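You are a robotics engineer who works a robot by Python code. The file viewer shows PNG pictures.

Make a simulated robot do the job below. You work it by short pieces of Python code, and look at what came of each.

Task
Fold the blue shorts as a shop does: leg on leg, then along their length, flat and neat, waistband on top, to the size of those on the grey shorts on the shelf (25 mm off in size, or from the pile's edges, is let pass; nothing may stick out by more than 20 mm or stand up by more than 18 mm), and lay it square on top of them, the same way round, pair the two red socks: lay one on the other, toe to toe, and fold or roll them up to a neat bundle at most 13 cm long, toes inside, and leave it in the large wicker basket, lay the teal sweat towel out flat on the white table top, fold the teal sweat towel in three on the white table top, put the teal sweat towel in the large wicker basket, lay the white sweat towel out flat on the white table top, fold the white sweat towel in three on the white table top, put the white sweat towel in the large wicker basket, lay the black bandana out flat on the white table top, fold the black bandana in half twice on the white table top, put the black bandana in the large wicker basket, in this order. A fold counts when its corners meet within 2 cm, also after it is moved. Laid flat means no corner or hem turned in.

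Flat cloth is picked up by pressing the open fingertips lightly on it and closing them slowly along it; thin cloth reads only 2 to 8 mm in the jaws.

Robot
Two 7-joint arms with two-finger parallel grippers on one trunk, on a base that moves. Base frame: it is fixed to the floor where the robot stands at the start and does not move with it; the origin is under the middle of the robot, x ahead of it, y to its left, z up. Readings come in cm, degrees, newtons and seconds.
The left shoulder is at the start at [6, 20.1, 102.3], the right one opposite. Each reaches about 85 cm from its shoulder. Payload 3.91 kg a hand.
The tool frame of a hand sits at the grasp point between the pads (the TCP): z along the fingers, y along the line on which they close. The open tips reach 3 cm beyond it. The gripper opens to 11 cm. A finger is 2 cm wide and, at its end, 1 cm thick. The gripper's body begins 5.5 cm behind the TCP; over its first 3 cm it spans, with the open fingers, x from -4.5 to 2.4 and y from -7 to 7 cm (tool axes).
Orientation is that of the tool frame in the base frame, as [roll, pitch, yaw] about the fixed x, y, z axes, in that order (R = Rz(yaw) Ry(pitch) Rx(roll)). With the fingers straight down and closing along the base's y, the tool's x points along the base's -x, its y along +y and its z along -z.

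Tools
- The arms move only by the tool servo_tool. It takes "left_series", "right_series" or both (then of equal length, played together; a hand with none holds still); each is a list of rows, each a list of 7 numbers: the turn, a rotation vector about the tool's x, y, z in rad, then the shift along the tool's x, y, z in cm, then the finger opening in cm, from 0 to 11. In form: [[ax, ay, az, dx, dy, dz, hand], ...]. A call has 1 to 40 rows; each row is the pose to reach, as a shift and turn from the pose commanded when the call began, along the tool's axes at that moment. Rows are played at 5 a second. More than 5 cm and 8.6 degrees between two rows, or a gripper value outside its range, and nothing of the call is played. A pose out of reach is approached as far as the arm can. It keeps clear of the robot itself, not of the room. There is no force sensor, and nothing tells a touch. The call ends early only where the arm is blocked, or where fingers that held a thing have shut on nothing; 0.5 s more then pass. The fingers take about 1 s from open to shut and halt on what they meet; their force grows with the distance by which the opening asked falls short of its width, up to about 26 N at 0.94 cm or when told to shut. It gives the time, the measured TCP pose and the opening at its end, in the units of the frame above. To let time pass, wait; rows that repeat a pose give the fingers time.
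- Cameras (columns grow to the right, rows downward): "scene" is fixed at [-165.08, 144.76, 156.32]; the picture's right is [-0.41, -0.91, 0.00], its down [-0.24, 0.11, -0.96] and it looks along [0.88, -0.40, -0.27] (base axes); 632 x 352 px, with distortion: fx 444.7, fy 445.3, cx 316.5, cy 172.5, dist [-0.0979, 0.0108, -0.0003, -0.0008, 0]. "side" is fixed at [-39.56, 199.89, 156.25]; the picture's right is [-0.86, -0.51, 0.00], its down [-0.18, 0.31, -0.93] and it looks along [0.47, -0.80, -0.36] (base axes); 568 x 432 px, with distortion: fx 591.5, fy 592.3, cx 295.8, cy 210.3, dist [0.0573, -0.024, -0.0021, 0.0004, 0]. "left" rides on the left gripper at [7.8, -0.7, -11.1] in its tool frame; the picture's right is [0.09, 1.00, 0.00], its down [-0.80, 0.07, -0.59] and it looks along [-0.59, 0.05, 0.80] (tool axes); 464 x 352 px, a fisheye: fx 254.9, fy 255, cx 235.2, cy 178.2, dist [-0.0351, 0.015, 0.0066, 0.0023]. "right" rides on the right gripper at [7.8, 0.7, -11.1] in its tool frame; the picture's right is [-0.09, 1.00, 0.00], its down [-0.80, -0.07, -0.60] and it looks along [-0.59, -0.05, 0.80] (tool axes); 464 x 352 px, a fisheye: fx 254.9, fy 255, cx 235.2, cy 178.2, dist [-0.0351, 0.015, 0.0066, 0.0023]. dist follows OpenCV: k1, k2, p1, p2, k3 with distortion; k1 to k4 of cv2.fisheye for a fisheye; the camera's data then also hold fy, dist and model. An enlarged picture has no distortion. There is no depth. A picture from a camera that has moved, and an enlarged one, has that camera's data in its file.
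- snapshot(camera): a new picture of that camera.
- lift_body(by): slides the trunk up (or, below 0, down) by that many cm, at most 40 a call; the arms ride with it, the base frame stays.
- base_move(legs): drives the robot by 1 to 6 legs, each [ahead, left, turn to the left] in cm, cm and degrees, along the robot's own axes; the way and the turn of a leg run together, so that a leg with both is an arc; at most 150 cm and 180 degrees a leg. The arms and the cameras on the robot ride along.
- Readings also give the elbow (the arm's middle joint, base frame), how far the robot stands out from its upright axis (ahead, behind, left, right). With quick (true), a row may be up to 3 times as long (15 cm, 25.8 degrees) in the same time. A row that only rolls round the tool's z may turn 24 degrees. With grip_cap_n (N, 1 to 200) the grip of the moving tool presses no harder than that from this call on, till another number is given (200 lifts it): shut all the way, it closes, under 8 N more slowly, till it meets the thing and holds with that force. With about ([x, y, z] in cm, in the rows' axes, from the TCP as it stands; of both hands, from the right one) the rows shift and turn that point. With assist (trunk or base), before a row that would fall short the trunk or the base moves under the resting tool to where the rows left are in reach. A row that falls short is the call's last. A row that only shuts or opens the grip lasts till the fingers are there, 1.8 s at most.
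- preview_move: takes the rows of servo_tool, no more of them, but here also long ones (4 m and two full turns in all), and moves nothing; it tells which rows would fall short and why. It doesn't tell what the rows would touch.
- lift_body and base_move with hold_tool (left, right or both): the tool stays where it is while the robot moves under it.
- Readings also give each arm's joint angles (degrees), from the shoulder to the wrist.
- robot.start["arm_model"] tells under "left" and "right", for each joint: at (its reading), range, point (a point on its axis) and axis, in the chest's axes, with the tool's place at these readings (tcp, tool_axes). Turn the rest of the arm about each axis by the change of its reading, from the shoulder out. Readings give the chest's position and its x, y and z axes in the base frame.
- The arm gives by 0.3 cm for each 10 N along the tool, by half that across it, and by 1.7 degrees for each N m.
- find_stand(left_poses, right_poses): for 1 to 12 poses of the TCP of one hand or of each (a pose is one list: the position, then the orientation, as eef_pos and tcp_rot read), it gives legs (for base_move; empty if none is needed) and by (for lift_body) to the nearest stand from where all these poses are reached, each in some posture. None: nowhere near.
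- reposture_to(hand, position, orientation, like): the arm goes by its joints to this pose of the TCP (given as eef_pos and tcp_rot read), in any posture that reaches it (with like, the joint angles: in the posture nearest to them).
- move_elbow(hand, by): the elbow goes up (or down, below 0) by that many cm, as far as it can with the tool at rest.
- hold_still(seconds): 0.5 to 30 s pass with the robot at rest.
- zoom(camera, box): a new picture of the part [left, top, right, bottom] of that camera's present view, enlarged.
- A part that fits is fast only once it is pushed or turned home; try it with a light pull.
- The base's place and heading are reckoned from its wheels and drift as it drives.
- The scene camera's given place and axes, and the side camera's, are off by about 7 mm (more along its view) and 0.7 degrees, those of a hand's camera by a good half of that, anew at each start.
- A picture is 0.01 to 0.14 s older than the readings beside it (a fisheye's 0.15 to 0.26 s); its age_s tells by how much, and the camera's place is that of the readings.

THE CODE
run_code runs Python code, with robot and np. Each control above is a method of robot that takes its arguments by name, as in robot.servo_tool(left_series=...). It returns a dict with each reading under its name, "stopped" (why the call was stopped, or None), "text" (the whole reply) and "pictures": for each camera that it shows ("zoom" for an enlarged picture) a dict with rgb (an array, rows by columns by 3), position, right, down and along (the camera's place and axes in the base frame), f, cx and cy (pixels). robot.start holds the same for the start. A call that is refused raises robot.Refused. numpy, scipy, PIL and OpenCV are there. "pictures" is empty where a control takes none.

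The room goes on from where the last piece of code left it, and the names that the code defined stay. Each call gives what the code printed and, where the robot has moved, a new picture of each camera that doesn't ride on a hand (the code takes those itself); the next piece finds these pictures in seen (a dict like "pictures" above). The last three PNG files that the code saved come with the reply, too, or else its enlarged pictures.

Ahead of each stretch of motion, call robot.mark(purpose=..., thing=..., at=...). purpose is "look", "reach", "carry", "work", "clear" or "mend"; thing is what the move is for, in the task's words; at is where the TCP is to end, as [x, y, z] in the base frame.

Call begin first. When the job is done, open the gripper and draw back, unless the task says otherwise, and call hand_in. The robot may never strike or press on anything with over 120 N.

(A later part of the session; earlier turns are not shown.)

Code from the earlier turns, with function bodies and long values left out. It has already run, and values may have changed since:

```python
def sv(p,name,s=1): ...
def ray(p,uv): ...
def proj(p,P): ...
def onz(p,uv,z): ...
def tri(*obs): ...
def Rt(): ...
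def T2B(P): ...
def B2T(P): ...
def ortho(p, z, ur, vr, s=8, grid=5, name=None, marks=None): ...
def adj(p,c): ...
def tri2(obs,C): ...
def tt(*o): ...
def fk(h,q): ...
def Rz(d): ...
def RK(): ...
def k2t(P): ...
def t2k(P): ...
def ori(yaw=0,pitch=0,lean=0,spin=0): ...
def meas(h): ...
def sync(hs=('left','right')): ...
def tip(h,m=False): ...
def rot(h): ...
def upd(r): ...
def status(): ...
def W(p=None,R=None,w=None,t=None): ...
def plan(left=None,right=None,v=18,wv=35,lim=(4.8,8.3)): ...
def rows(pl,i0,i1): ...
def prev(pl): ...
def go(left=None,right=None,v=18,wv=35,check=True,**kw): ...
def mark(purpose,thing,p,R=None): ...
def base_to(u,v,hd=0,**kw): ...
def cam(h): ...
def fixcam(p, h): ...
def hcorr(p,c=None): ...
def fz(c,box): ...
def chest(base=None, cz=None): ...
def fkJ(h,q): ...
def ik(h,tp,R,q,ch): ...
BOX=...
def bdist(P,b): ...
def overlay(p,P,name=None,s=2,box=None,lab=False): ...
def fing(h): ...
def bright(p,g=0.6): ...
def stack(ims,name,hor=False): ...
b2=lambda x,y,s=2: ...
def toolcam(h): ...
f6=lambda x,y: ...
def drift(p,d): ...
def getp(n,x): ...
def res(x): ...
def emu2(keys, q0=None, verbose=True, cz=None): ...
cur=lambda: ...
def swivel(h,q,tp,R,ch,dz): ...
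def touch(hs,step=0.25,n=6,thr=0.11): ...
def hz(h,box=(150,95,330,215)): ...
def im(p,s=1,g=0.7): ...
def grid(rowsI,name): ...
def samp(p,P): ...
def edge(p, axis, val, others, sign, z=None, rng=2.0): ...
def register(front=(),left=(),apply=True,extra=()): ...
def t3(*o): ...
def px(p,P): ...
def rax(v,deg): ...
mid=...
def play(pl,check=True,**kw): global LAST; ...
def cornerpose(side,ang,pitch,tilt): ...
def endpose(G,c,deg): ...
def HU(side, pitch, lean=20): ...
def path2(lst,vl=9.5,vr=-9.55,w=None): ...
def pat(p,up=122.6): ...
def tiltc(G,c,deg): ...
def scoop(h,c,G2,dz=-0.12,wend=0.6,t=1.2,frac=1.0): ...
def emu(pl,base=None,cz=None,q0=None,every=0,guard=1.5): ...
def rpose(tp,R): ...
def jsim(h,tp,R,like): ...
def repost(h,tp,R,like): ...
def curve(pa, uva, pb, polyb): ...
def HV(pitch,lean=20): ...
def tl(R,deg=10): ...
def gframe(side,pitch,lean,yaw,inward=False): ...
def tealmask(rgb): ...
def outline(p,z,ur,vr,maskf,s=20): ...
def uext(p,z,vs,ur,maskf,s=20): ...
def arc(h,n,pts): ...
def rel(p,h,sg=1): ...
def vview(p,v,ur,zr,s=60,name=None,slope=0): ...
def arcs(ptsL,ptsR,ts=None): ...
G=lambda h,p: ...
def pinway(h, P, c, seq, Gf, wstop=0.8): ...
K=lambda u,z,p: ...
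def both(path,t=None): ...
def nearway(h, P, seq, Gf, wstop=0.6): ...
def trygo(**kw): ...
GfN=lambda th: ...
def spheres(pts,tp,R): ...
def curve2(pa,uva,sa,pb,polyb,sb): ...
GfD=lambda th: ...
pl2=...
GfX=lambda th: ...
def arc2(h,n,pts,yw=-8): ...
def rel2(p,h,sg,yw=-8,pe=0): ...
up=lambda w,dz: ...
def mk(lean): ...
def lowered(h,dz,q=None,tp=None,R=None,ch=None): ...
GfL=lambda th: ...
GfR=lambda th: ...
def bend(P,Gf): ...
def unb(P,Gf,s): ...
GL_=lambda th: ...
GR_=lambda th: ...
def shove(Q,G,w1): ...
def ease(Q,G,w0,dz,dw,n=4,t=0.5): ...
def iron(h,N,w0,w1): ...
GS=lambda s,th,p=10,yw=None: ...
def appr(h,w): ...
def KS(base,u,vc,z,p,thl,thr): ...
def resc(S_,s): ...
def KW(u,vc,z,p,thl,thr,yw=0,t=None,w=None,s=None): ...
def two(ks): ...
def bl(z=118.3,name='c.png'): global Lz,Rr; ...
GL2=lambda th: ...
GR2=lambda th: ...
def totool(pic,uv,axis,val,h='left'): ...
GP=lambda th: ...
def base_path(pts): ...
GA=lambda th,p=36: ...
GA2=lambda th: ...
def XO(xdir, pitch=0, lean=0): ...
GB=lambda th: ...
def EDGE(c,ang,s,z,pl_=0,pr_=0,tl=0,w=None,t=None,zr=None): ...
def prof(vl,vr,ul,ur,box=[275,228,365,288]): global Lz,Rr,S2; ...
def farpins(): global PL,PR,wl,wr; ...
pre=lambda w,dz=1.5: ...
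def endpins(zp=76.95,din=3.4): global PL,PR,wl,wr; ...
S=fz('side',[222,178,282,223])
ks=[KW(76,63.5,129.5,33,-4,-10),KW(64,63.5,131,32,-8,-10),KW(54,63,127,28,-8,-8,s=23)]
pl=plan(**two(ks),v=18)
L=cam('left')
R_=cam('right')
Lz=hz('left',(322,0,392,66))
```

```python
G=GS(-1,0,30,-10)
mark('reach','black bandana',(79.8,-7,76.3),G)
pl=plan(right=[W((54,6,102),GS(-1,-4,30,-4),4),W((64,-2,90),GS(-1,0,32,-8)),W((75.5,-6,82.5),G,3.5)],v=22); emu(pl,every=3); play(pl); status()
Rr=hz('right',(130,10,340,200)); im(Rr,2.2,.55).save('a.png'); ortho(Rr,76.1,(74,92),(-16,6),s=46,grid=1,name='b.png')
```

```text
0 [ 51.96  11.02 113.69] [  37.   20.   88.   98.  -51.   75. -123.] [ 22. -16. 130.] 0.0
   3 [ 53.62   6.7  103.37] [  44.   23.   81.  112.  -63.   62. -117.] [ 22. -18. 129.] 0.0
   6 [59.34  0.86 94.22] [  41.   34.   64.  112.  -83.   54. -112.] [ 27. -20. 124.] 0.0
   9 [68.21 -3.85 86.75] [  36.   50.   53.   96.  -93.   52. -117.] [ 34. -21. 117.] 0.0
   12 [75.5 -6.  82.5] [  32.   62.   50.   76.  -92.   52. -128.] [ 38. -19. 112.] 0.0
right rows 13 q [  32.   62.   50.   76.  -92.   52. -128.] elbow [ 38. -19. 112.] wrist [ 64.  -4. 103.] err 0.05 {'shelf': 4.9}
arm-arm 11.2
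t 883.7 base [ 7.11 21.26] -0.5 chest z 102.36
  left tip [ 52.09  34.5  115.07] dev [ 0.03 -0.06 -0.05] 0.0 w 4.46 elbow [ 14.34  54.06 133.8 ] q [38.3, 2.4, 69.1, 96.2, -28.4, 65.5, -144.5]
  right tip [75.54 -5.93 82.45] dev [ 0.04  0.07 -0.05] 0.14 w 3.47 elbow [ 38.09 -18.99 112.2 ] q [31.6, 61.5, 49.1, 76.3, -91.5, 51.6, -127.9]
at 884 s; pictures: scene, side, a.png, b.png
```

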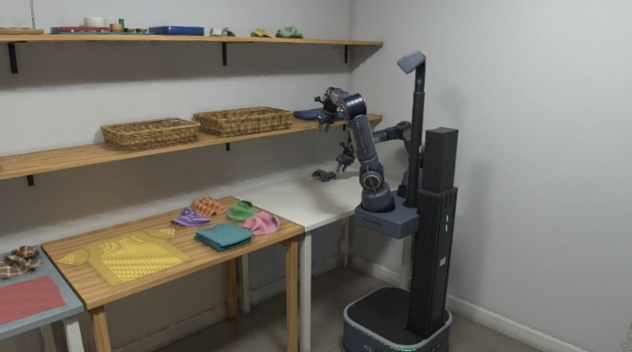

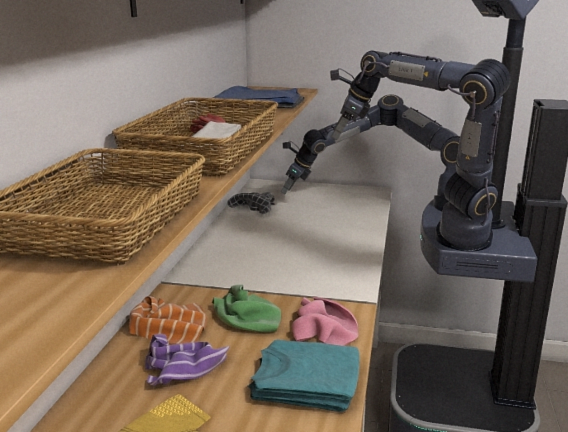

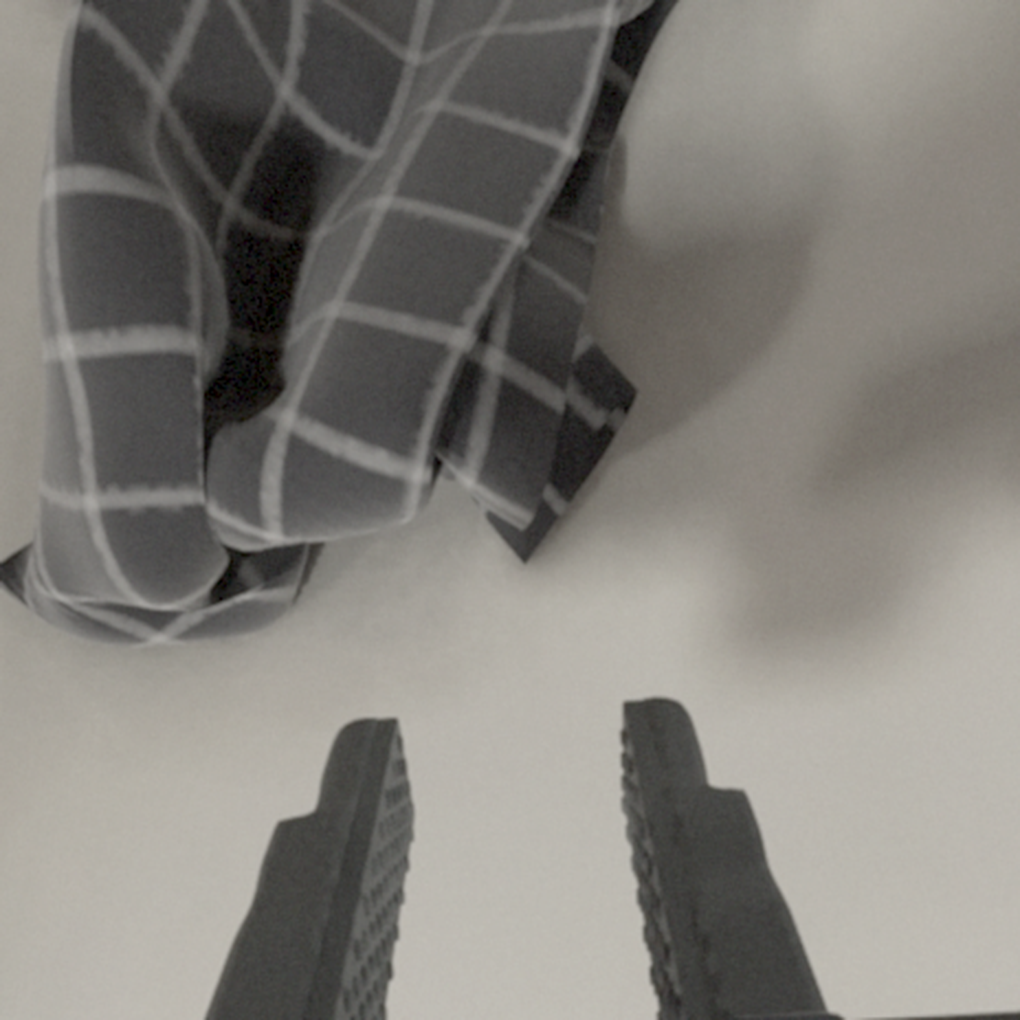

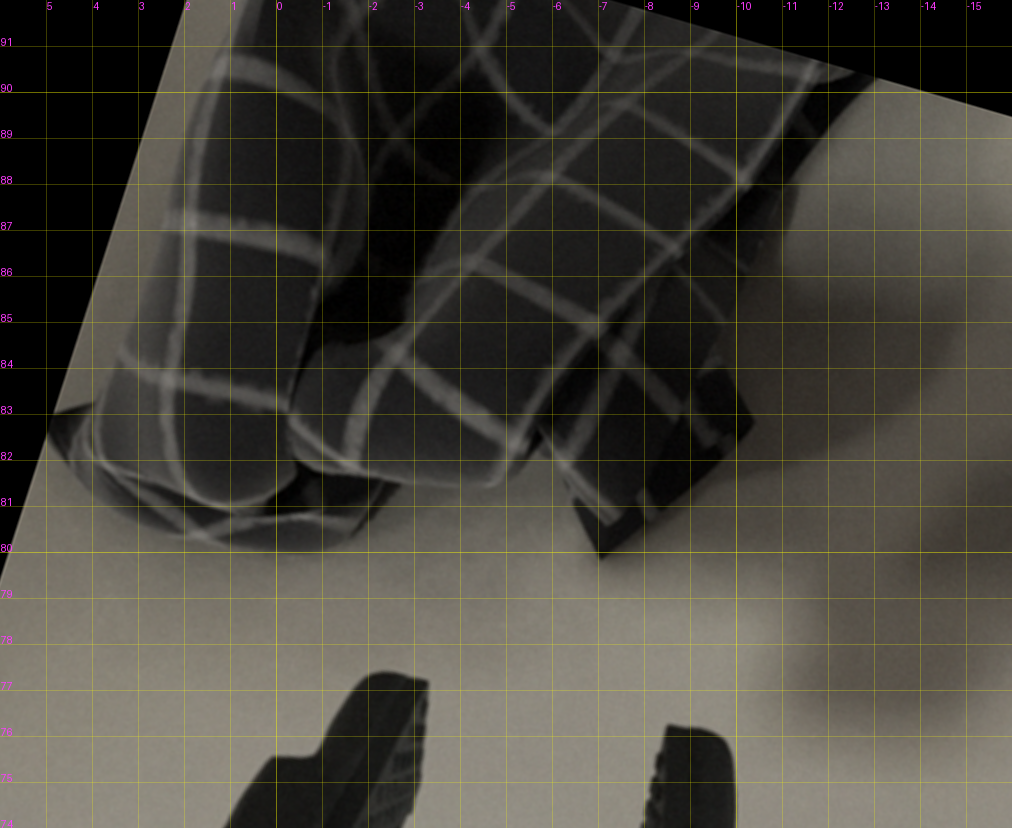

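```python
Rr=hz('right',(100,80,190,150)); Lz=hz('left',(328,28,363,63)); S=fz('side',[252,196,280,217])
stack([im(Rr,2,.55),im(Lz,2,.55)],'a.png',hor=True); im(S,2,.55).save('b.png')
```

```text
at 884 s; pictures: a.png, b.png
```

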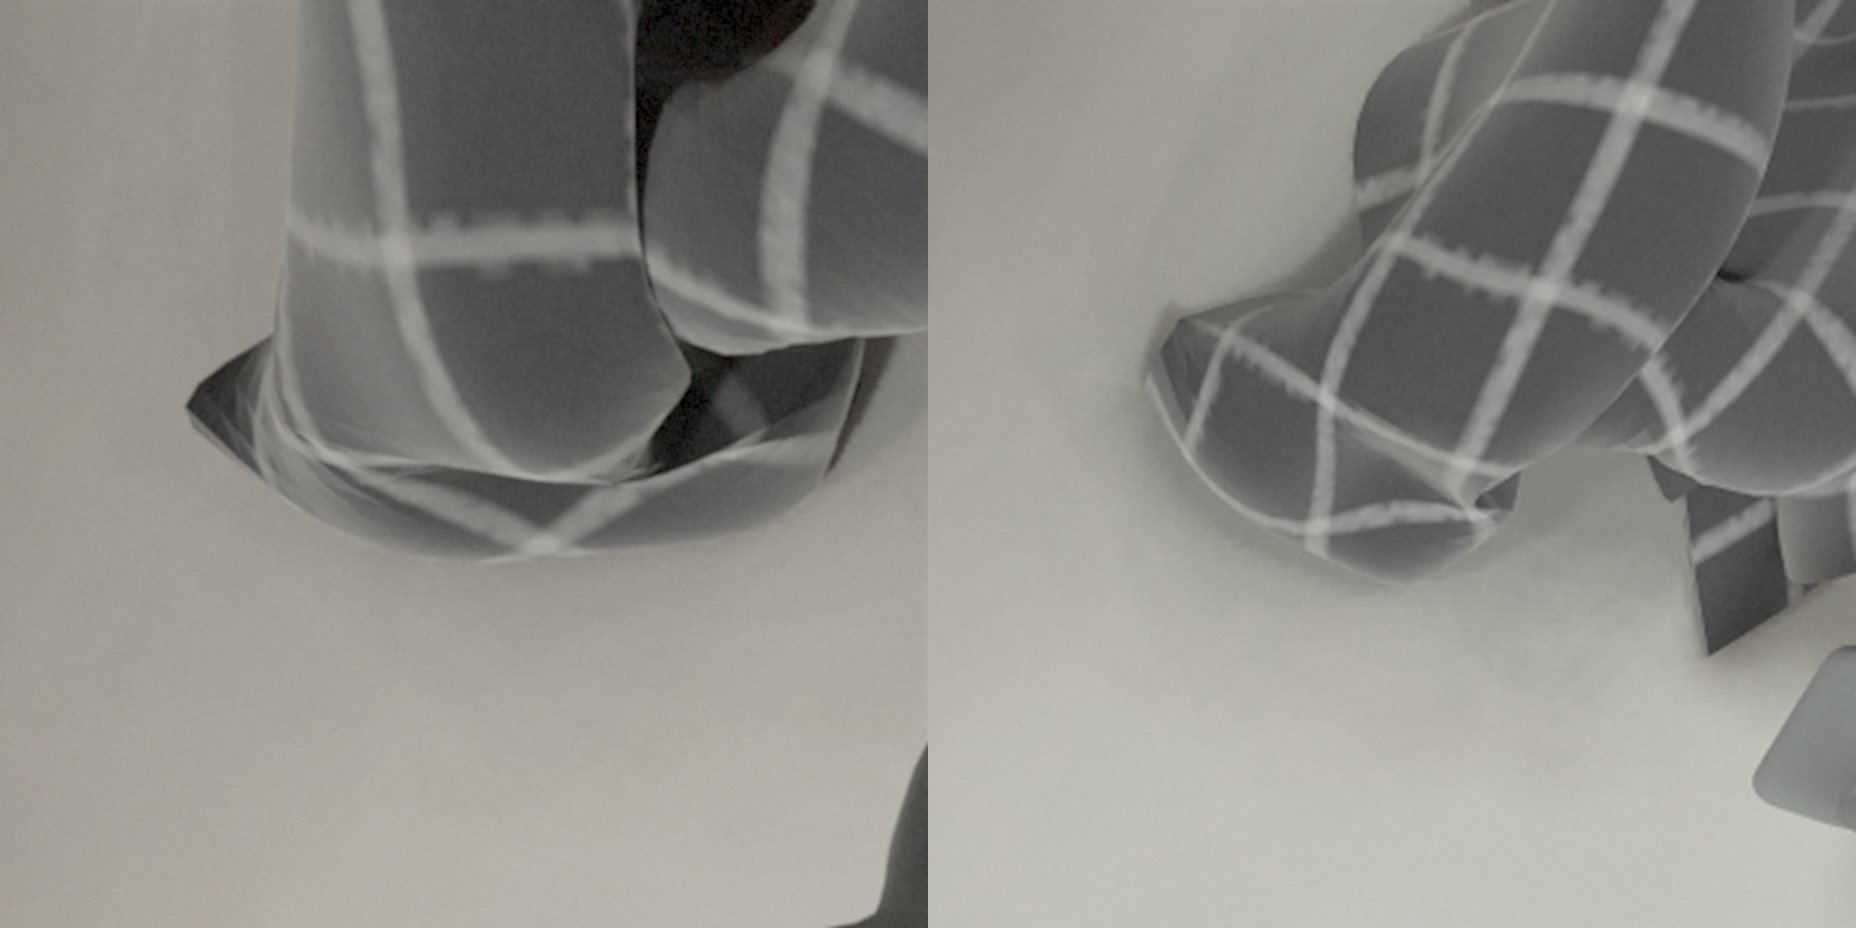

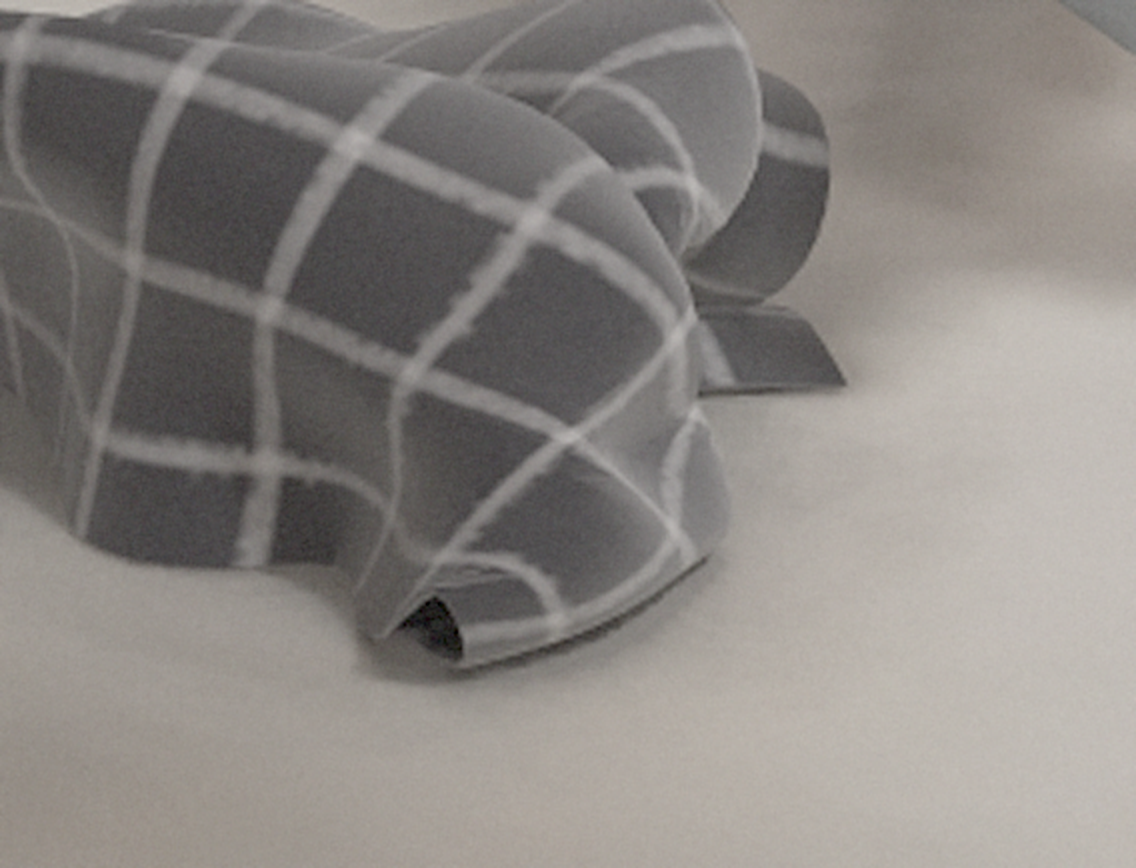

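```python
print('corner',t3((S,b2(464,668)),(Lz,b2(1143-928,380)),(Rr,b2(187,407))))
print('corner L/R',t3((Lz,b2(1143-928,380)),(Rr,b2(187,407))))
print('cross hem',t3((Lz,b2(1317-928,530)),(Rr,b2(540,545))))
print('cross2 S/L',t3((S,b2(568,437)),(Lz,b2(1328-928,400))), t3((S,b2(684,545)),(Lz,b2(1317-928,530))))
print('cross1 S/L',t3((S,b2(445,562)),(Lz,b2(1228-928,338))),'arch top',t3((S,b2(436,596)),(Lz,b2(1160-928,350))),'far foot',t3((S,b2(383,638)),(Lz,b2(1180-928,318))))
print('C',t3((S,b2(846,385)),(Lz,b2(1708-928,656))), B2T(onz(Rr,[b2(187,407)],76.2)))
```

```text
corner (array([81.84,  4.5 , 76.56]), [0.39, 0.43, 0.76])
corner L/R (array([81.93,  4.48, 76.85]), [0.58, 0.58])
cross hem (array([79.88,  1.28, 76.95]), [0.3, 0.3])
cross2 S/L (array([80.68,  2.4 , 78.5 ]), [0.08, 0.08]) (array([79.66,  1.12, 76.74]), [0.01, 0.01])
cross1 S/L (array([81.99,  3.36, 77.17]), [0.06, 0.06]) arch top (array([81.77,  4.43, 77.12]), [0.14, 0.14]) far foot (array([82.69,  3.63, 76.23]), [0.08, 0.08])
C (array([79.43, -7.02, 75.76]), [0.09, 0.09]) [[82.75  5.03 76.2 ]]
at 884 s; pictures: none, as the robot has not moved
```

```python
cB=np.array([0.857,-0.515,0]); aB=np.array([0.515,0.857,0])
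GB=gframe(-1,13,-10,-31); print(GB.round(2))
GB2=gframe(-1,13,10,-31); print(GB2.round(2))
```

```text
[[-0.54 -0.84  0.1 ]
 [-0.82  0.5  -0.26]
 [ 0.17 -0.22 -0.96]]
[[-0.47 -0.84  0.28]
 [-0.86  0.5   0.03]
 [-0.17 -0.22 -0.96]]
at 884 s; pictures: none, as the robot has not moved
```

```python
GB=GB2; yB=-GB[:,1]   # from near finger to far finger
Pn=np.array([81.07,3.63,76.33])
wB=[W(Pn-0.4*cB+yB*1.5,GB,3.0,.8),W(Pn+yB*1.0,GB,2.0,.6),W(Pn+yB*.5,GB,1.0,.6),W(Pn+yB*.1,GB,0,.6),W(t=.5)]
mark('reach','black bandana',wB[-2]['p'],GB)
hv=W(wB[0]['p']+[-0.8,0.3,3.6],GB,3.0)
pl=plan(right=[W((76.5,-1,84.5),mid(rot('right'),GB,.5)),hv],wv=45); emu(pl,every=3)
pl2=plan(right=[W((76.5,-1,84.5),mid(rot('right'),GB,.5)),hv]+wB[:2],wv=45); print(robot.preview_move(**rows(pl2,0,len(pl2['right'][0])))['text'])
```

```text
0 [75.5  -5.74 82.74] [  31.   62.   49.   76.  -91.   52. -125.] [ 38. -19. 112.] 0.0
   3 [75.72 -3.76 84.01] [  27.   62.   50.   72.  -88.   58. -106.] [ 40. -17. 113.] 0.0
   6 [76.27 -1.67 84.48] [ 22.  64.  50.  66. -84.  64. -86.] [ 41. -15. 112.] 0.0
   9 [77.28  0.3  84.1 ] [ 19.  68.  50.  58. -80.  67. -67.] [ 42. -13. 111.] 0.0
   12 [79.37  2.17 82.21] [ 15.  73.  50.  47. -76.  68. -50.] [ 44. -10. 109.] 0.0
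   15 [81.18  3.38 80.27] [ 12.  79.  51.  37. -74.  68. -40.] [ 45.  -8. 106.] 0.0
right rows 16 q [ 12.  79.  51.  37. -74.  68. -40.] elbow [ 45.  -8. 106.] wrist [ 75.   3. 103.] err 0.04 {'shelf': 0.7}
arm-arm 27.3
Traceback (most recent call last):
  File "code305", line 6, in <module>
    pl=plan(right=[W((76.5,-1,84.5),mid(rot('right'),GB,.5)),hv],wv=45); emu(pl,every=3)
                                                                         ~~~^^^^^^^^^^^^
  File "code66", line 18, in emu
    if guard is not None and worst<guard: raise RuntimeError('clearance %.1f'%worst)
                                          ^^^^^^^^^^^^^^^^^^^^^^^^^^^^^^^^^^^^^^^^^^
RuntimeError: clearance 0.7
at 884 s; pictures: none, as the robot has not moved
```

```python
Gh=gframe(-1,21,10,-31); hv=W(wB[0]['p']+[-0.9,0.8,2.7],Gh,3.0)
pl=plan(right=[W((76.0,-0.5,81.8),mid(rot('right'),Gh,.5)),W((78.2,3.6,80.3),mid(rot('right'),Gh,.85)),hv],wv=45); emu(pl); play(pl); status()
Rr=hz('right',(150,70,320,220)); S=fz('side',[246,186,286,216])
stack([im(Rr,1.8,.55),im(S,1.6,.6)],'a.png',hor=True); ortho(Rr,76.5,(76,88),(-3,9),s=60,grid=1,name='b.png')
```

```text
right rows 16 q [ 15.  77.  50.  50. -85.  60. -28.] elbow [ 45. -10. 107.] wrist [ 72.   5. 101.] err 0.03 {'shelf': 4.5}
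arm-arm 27.3
t 887.2 base [ 7.11 21.26] -0.5 chest z 102.38
  left tip [ 52.1   34.53 115.07] dev [ 0.04 -0.03 -0.05] 0.0 w 4.46 elbow [ 14.34  54.06 133.8 ] q [38.3, 2.3, 69.1, 96.3, -28.3, 65.4, -144.6]
  right tip [81.08  3.92 79.32] dev [-0.    0.03 -0.05] 0.34 w 3.01 elbow [ 44.57  -9.88 106.5 ] q [15.7, 77.0, 51.5, 50.1, -86.1, 61.0, -28.2]
at 887 s; pictures: scene, side, a.png, b.png
```

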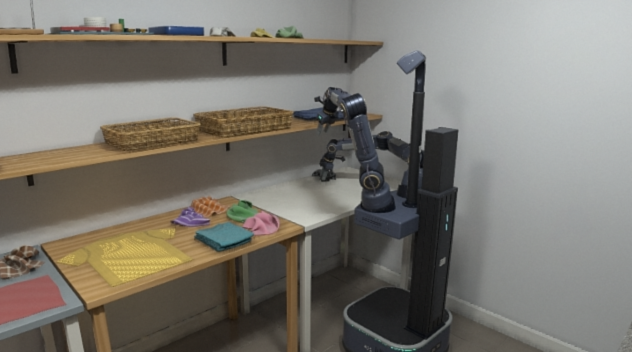

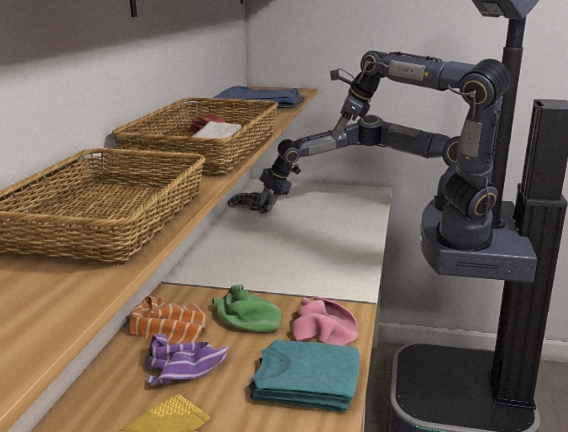

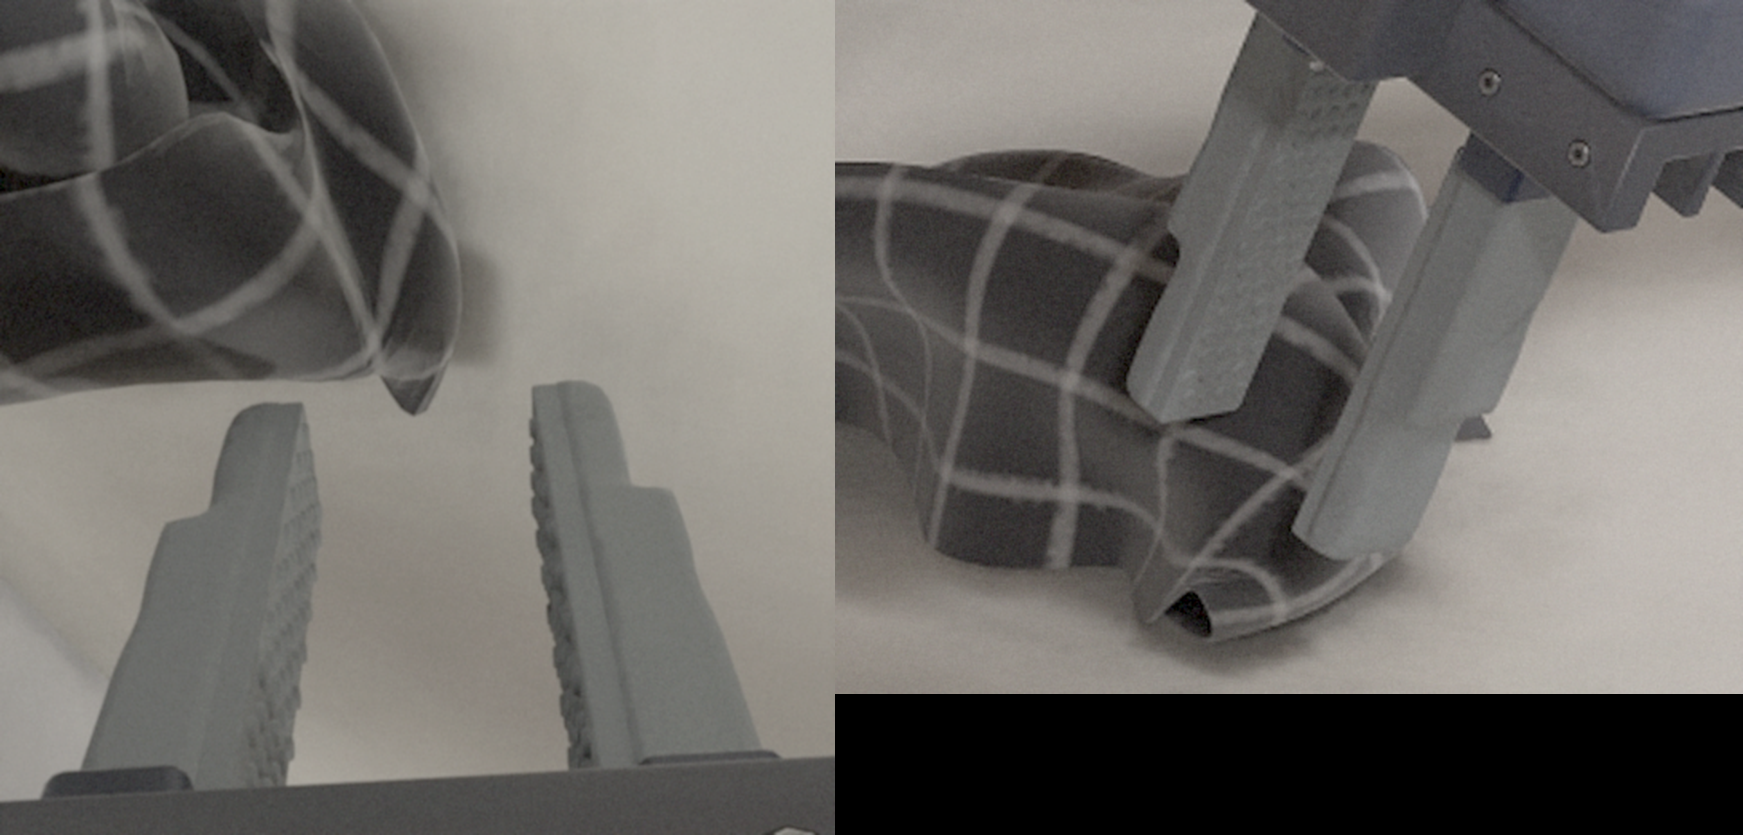

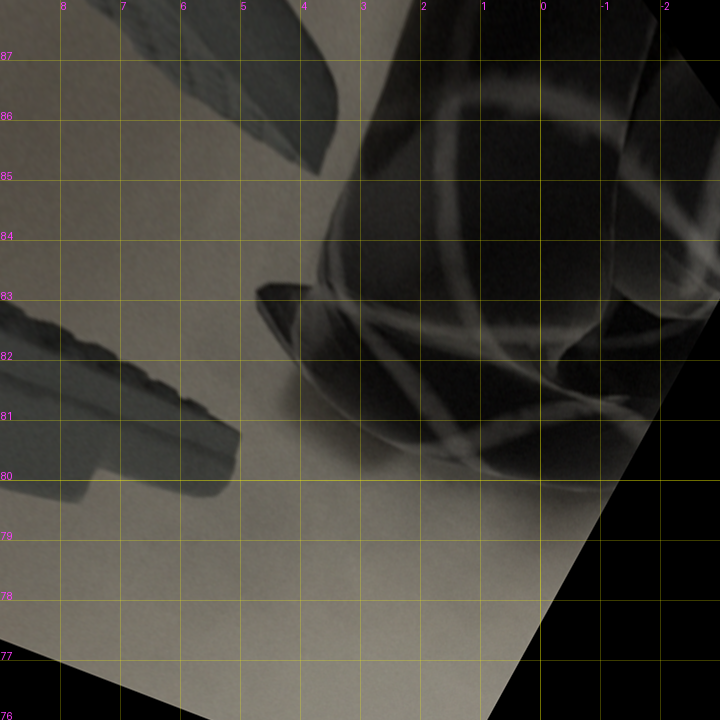

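```python
GB=gframe(-1,15,10,-34); yB=-GB[:,1]; cB=np.array([0.83,-0.56,0])
Pn=np.array([81.6,3.8,76.35])
wB=[W(Pn-0.5*cB+yB*1.5,GB,3.0,1.0),W(Pn+yB*1.0,GB,2.0,.7),W(Pn+yB*.5,GB,1.0,.7),W(Pn+yB*.1,GB,0,.7),W(t=.5)]
pl=plan(right=wB); emu(pl)
try: play(pl)
except RuntimeError as e: print(e)
status()
Rr=hz('right',(170,100,300,220)); S=fz('side',[246,186,286,216])
stack([im(Rr,1.8,.55),im(S,1.6,.6)],'a.png',hor=True)
```

```text
right rows 20 q [ 13.  83.  53.  37. -82.  64. -34.] elbow [ 46.  -7. 104.] wrist [74.  4. 99.] err 0.05 {'shelf': 5.5, 'table': 6.9}
arm-arm 27.3
t 892.1 base [ 7.1  21.26] -0.5 chest z 102.39
  left tip [ 52.09  34.53 115.06] dev [ 0.03 -0.02 -0.06] 0.0 w 4.46 elbow [ 14.34  54.06 133.8 ] q [38.3, 2.3, 69.1, 96.3, -28.3, 65.4, -144.6]
  right tip [81.73  3.78 76.39] dev [0.05 0.03 0.01] 0.1 w 0.0 elbow [ 45.51  -7.34 103.8 ] q [12.9, 82.8, 52.4, 37.6, -81.1, 64.3, -34.2]
at 892 s; pictures: scene, side, a.png
```

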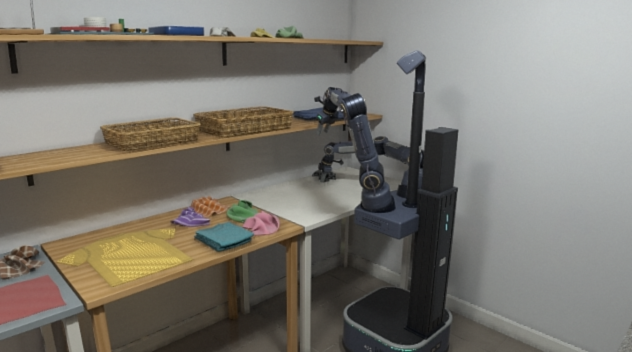

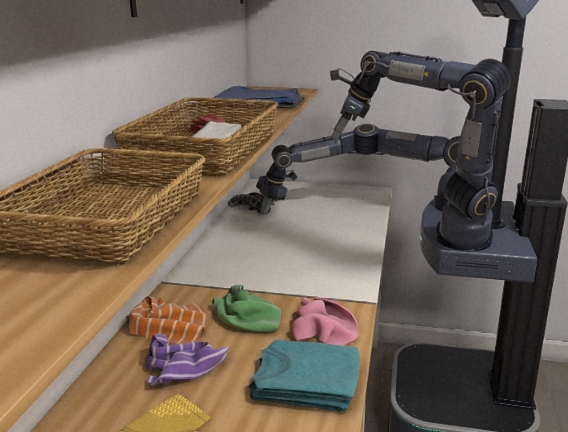

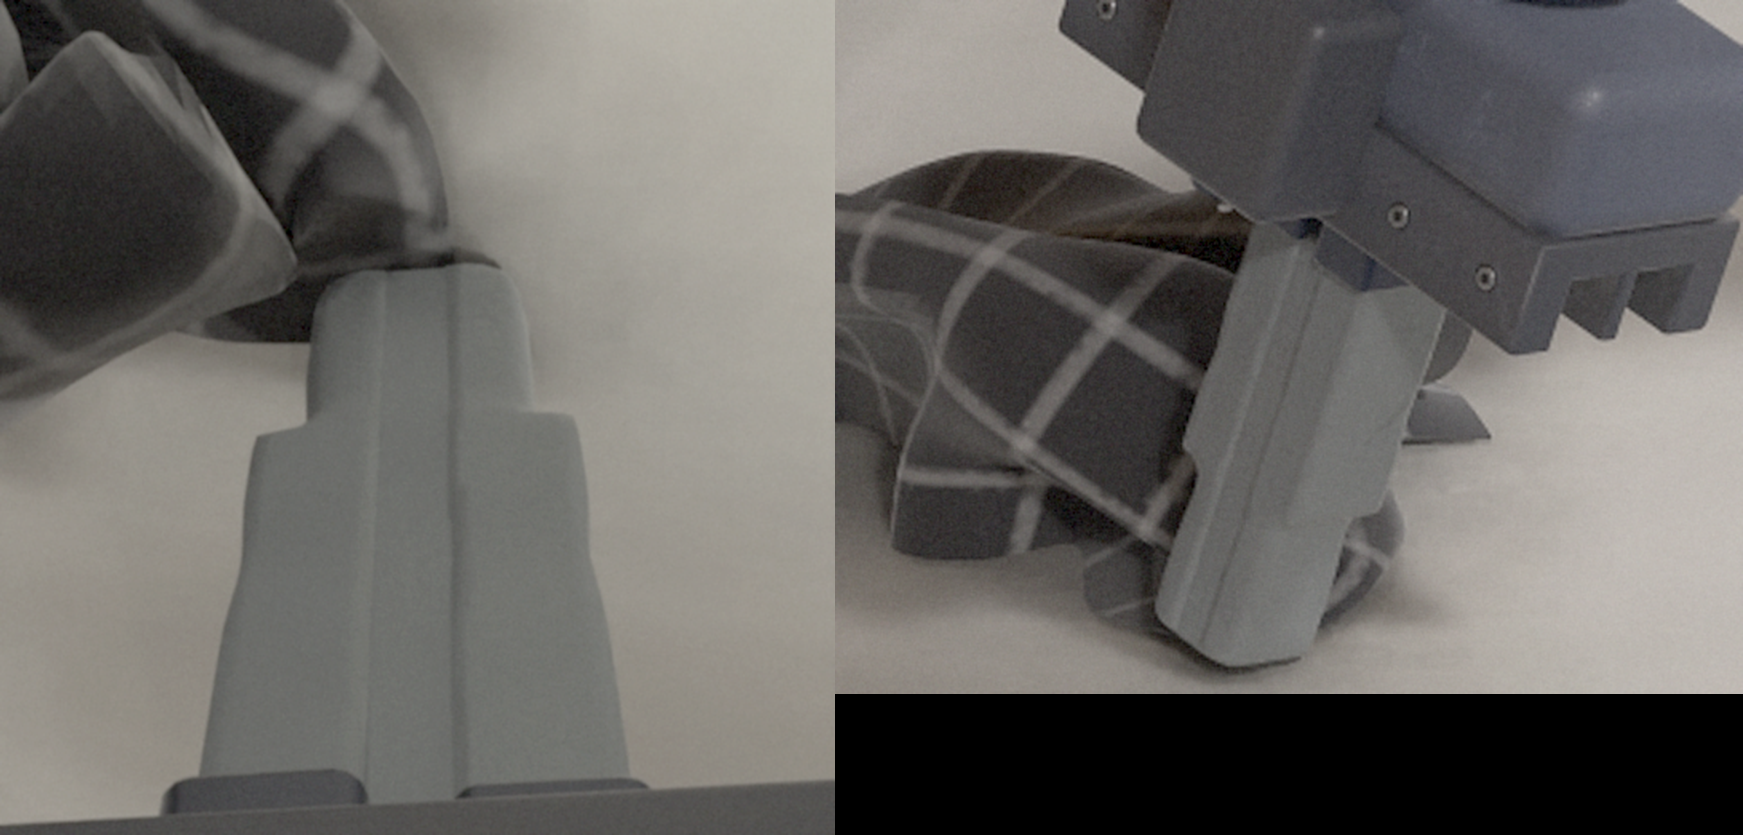

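```python
mark('carry','black bandana',(76.5,7,79),gframe(-1,22,10,-30))
trygo(right=[W((80.8,4.5,77.8),gframe(-1,18,10,-33),t=.6),W((77.5,6.5,79.2),gframe(-1,22,10,-30),t=.8)]); status()
Rr=hz('right',(130,30,340,220)); S=fz('side',[232,180,296,228])
stack([im(Rr,1.8,.55),im(S,1.6,.6)],'a.png',hor=True)
```

```text
t 894.2 base [ 7.11 21.26] -0.5 chest z 102.47
  left tip [ 52.08  34.54 115.06] dev [ 0.02 -0.02 -0.06] 0.0 w 4.46 elbow [ 14.34  54.06 133.9 ] q [38.3, 2.4, 69.1, 96.5, -28.3, 65.2, -144.5]
  right tip [77.5   6.52 79.16] dev [-0.    0.02 -0.04] 0.29 w 0.0 elbow [ 43.76 -11.05 108.4 ] q [17.0, 73.2, 49.1, 63.7, -89.8, 59.1, -17.2]
at 894 s; pictures: scene, side, a.png
```

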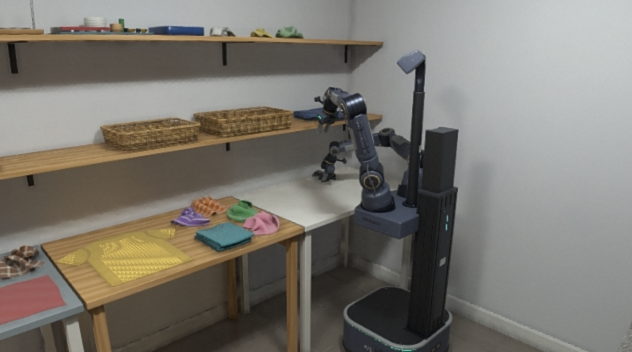

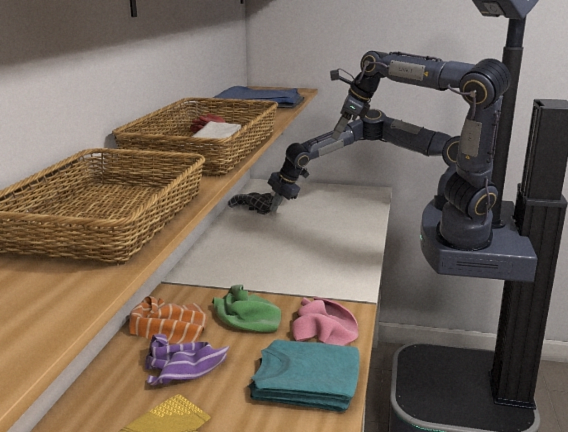

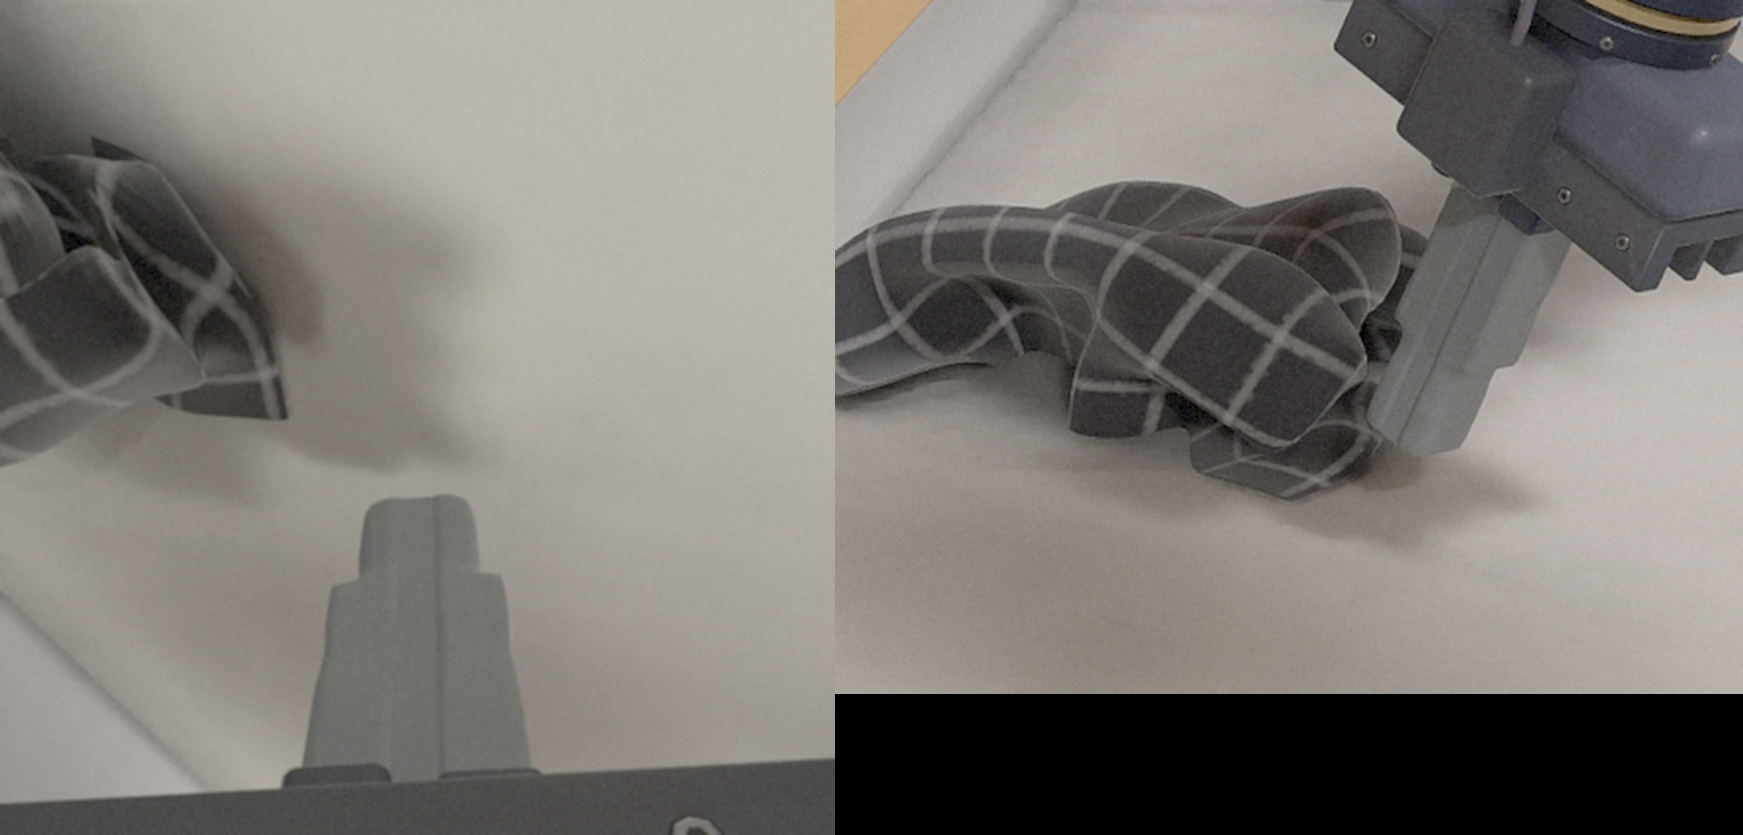

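```python
Lz=hz('left',(322,15,380,73)); Rr=hz('right',(60,20,260,170))
stack([ortho(Rr,76.1,(76,90),(-10,8),s=46,grid=1),ortho(Lz,76.1,(76,90),(-10,8),s=46,grid=1)],'a.png',hor=True); stack([im(Rr,1.8,.55),im(Lz,1.8,.55)],'b.png',hor=True)
```

```text
at 894 s; pictures: a.png, b.png
```

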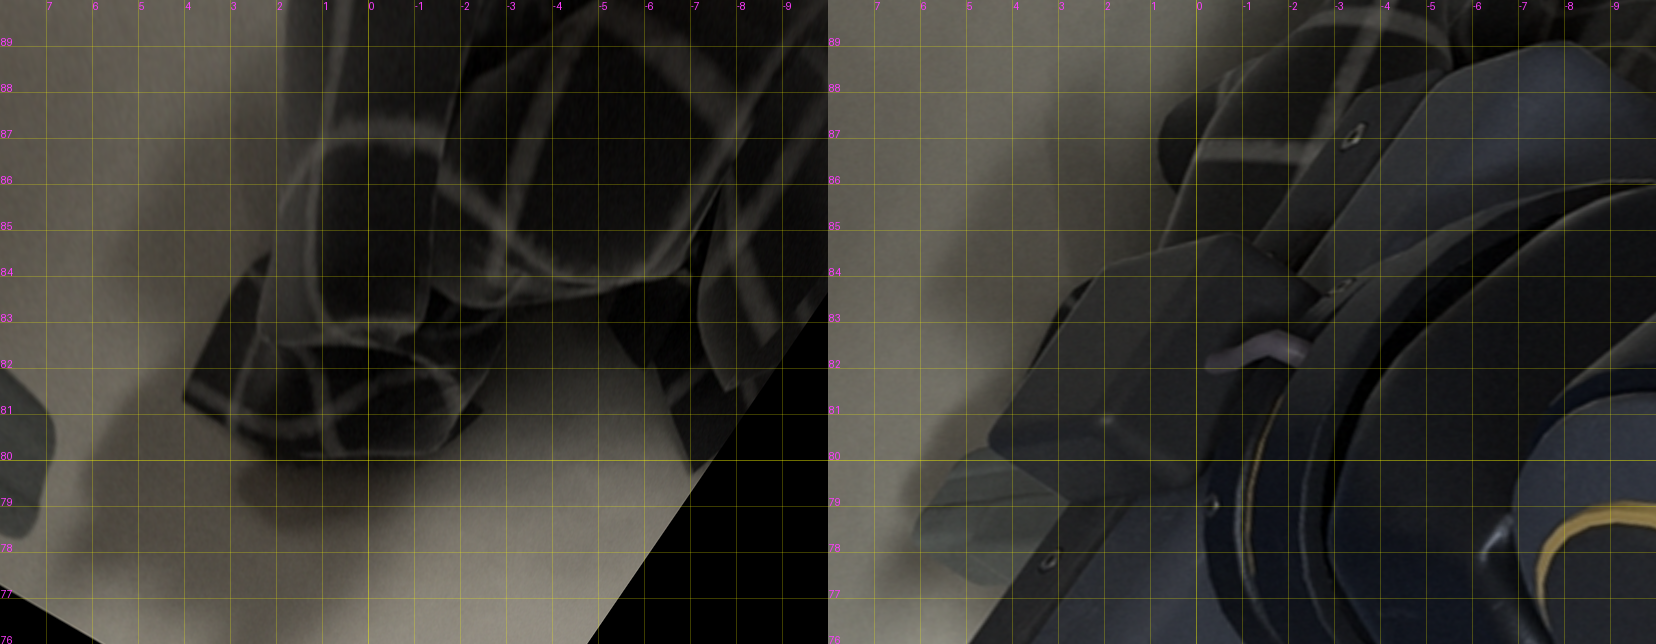

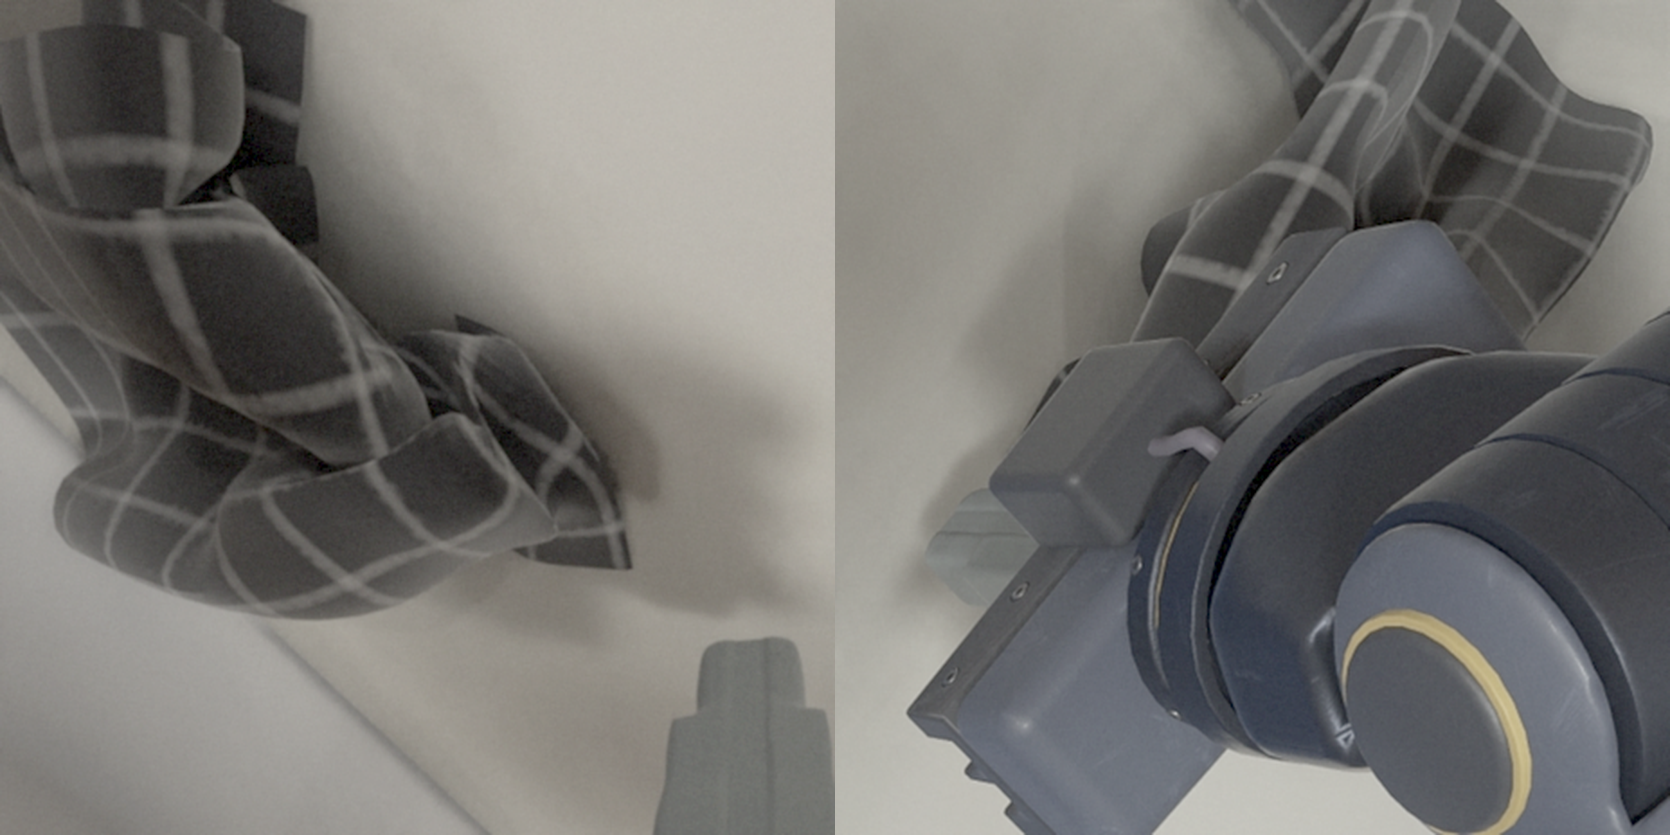

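```python
G=GS(-1,0,40,-22); t0=np.array([81.95,1.7,76.45]); fw=np.array([0.927,-0.375,0])
mark('reach','black bandana',t0,G)
ws=[W((77,3.8,80),mid(rot('right'),G,.7),2.5),W(t0-2.0*fw+[0,0,2.4],G,3.2),W(t0-0.3*fw+[0,0,0.8],t=.6),W(t0,t=.6)]
pl=plan(right=ws,wv=50); emu(pl); play(pl); status()
Rr=hz('right',(150,70,320,220)); S=fz('side',[246,186,286,216])
stack([im(Rr,1.8,.55),im(S,1.6,.6)],'a.png',hor=True)
```

```text
right rows 22 q [  13.   75.   34.   62. -107.   50.  -98.] elbow [ 45.  -9. 108.] wrist [68.  7. 95.] err 0.05 {'shelf': 5.7, 'table': 5.0}
arm-arm 27.3
t 898.7 base [ 7.1  21.26] -0.5 chest z 102.39
  left tip [ 52.06  34.56 115.06] dev [ 0.    0.01 -0.06] 0.0 w 4.46 elbow [ 14.34  54.06 133.8 ] q [38.3, 2.5, 69.1, 96.3, -28.4, 65.4, -144.5]
  right tip [81.93  1.76 76.78] dev [-0.02  0.06  0.33] 0.18 w 3.25 elbow [ 44.62  -8.71 108.3 ] q [12.9, 74.6, 34.1, 62.3, -107.1, 49.4, -97.3]
at 899 s; pictures: scene, side, a.png
```

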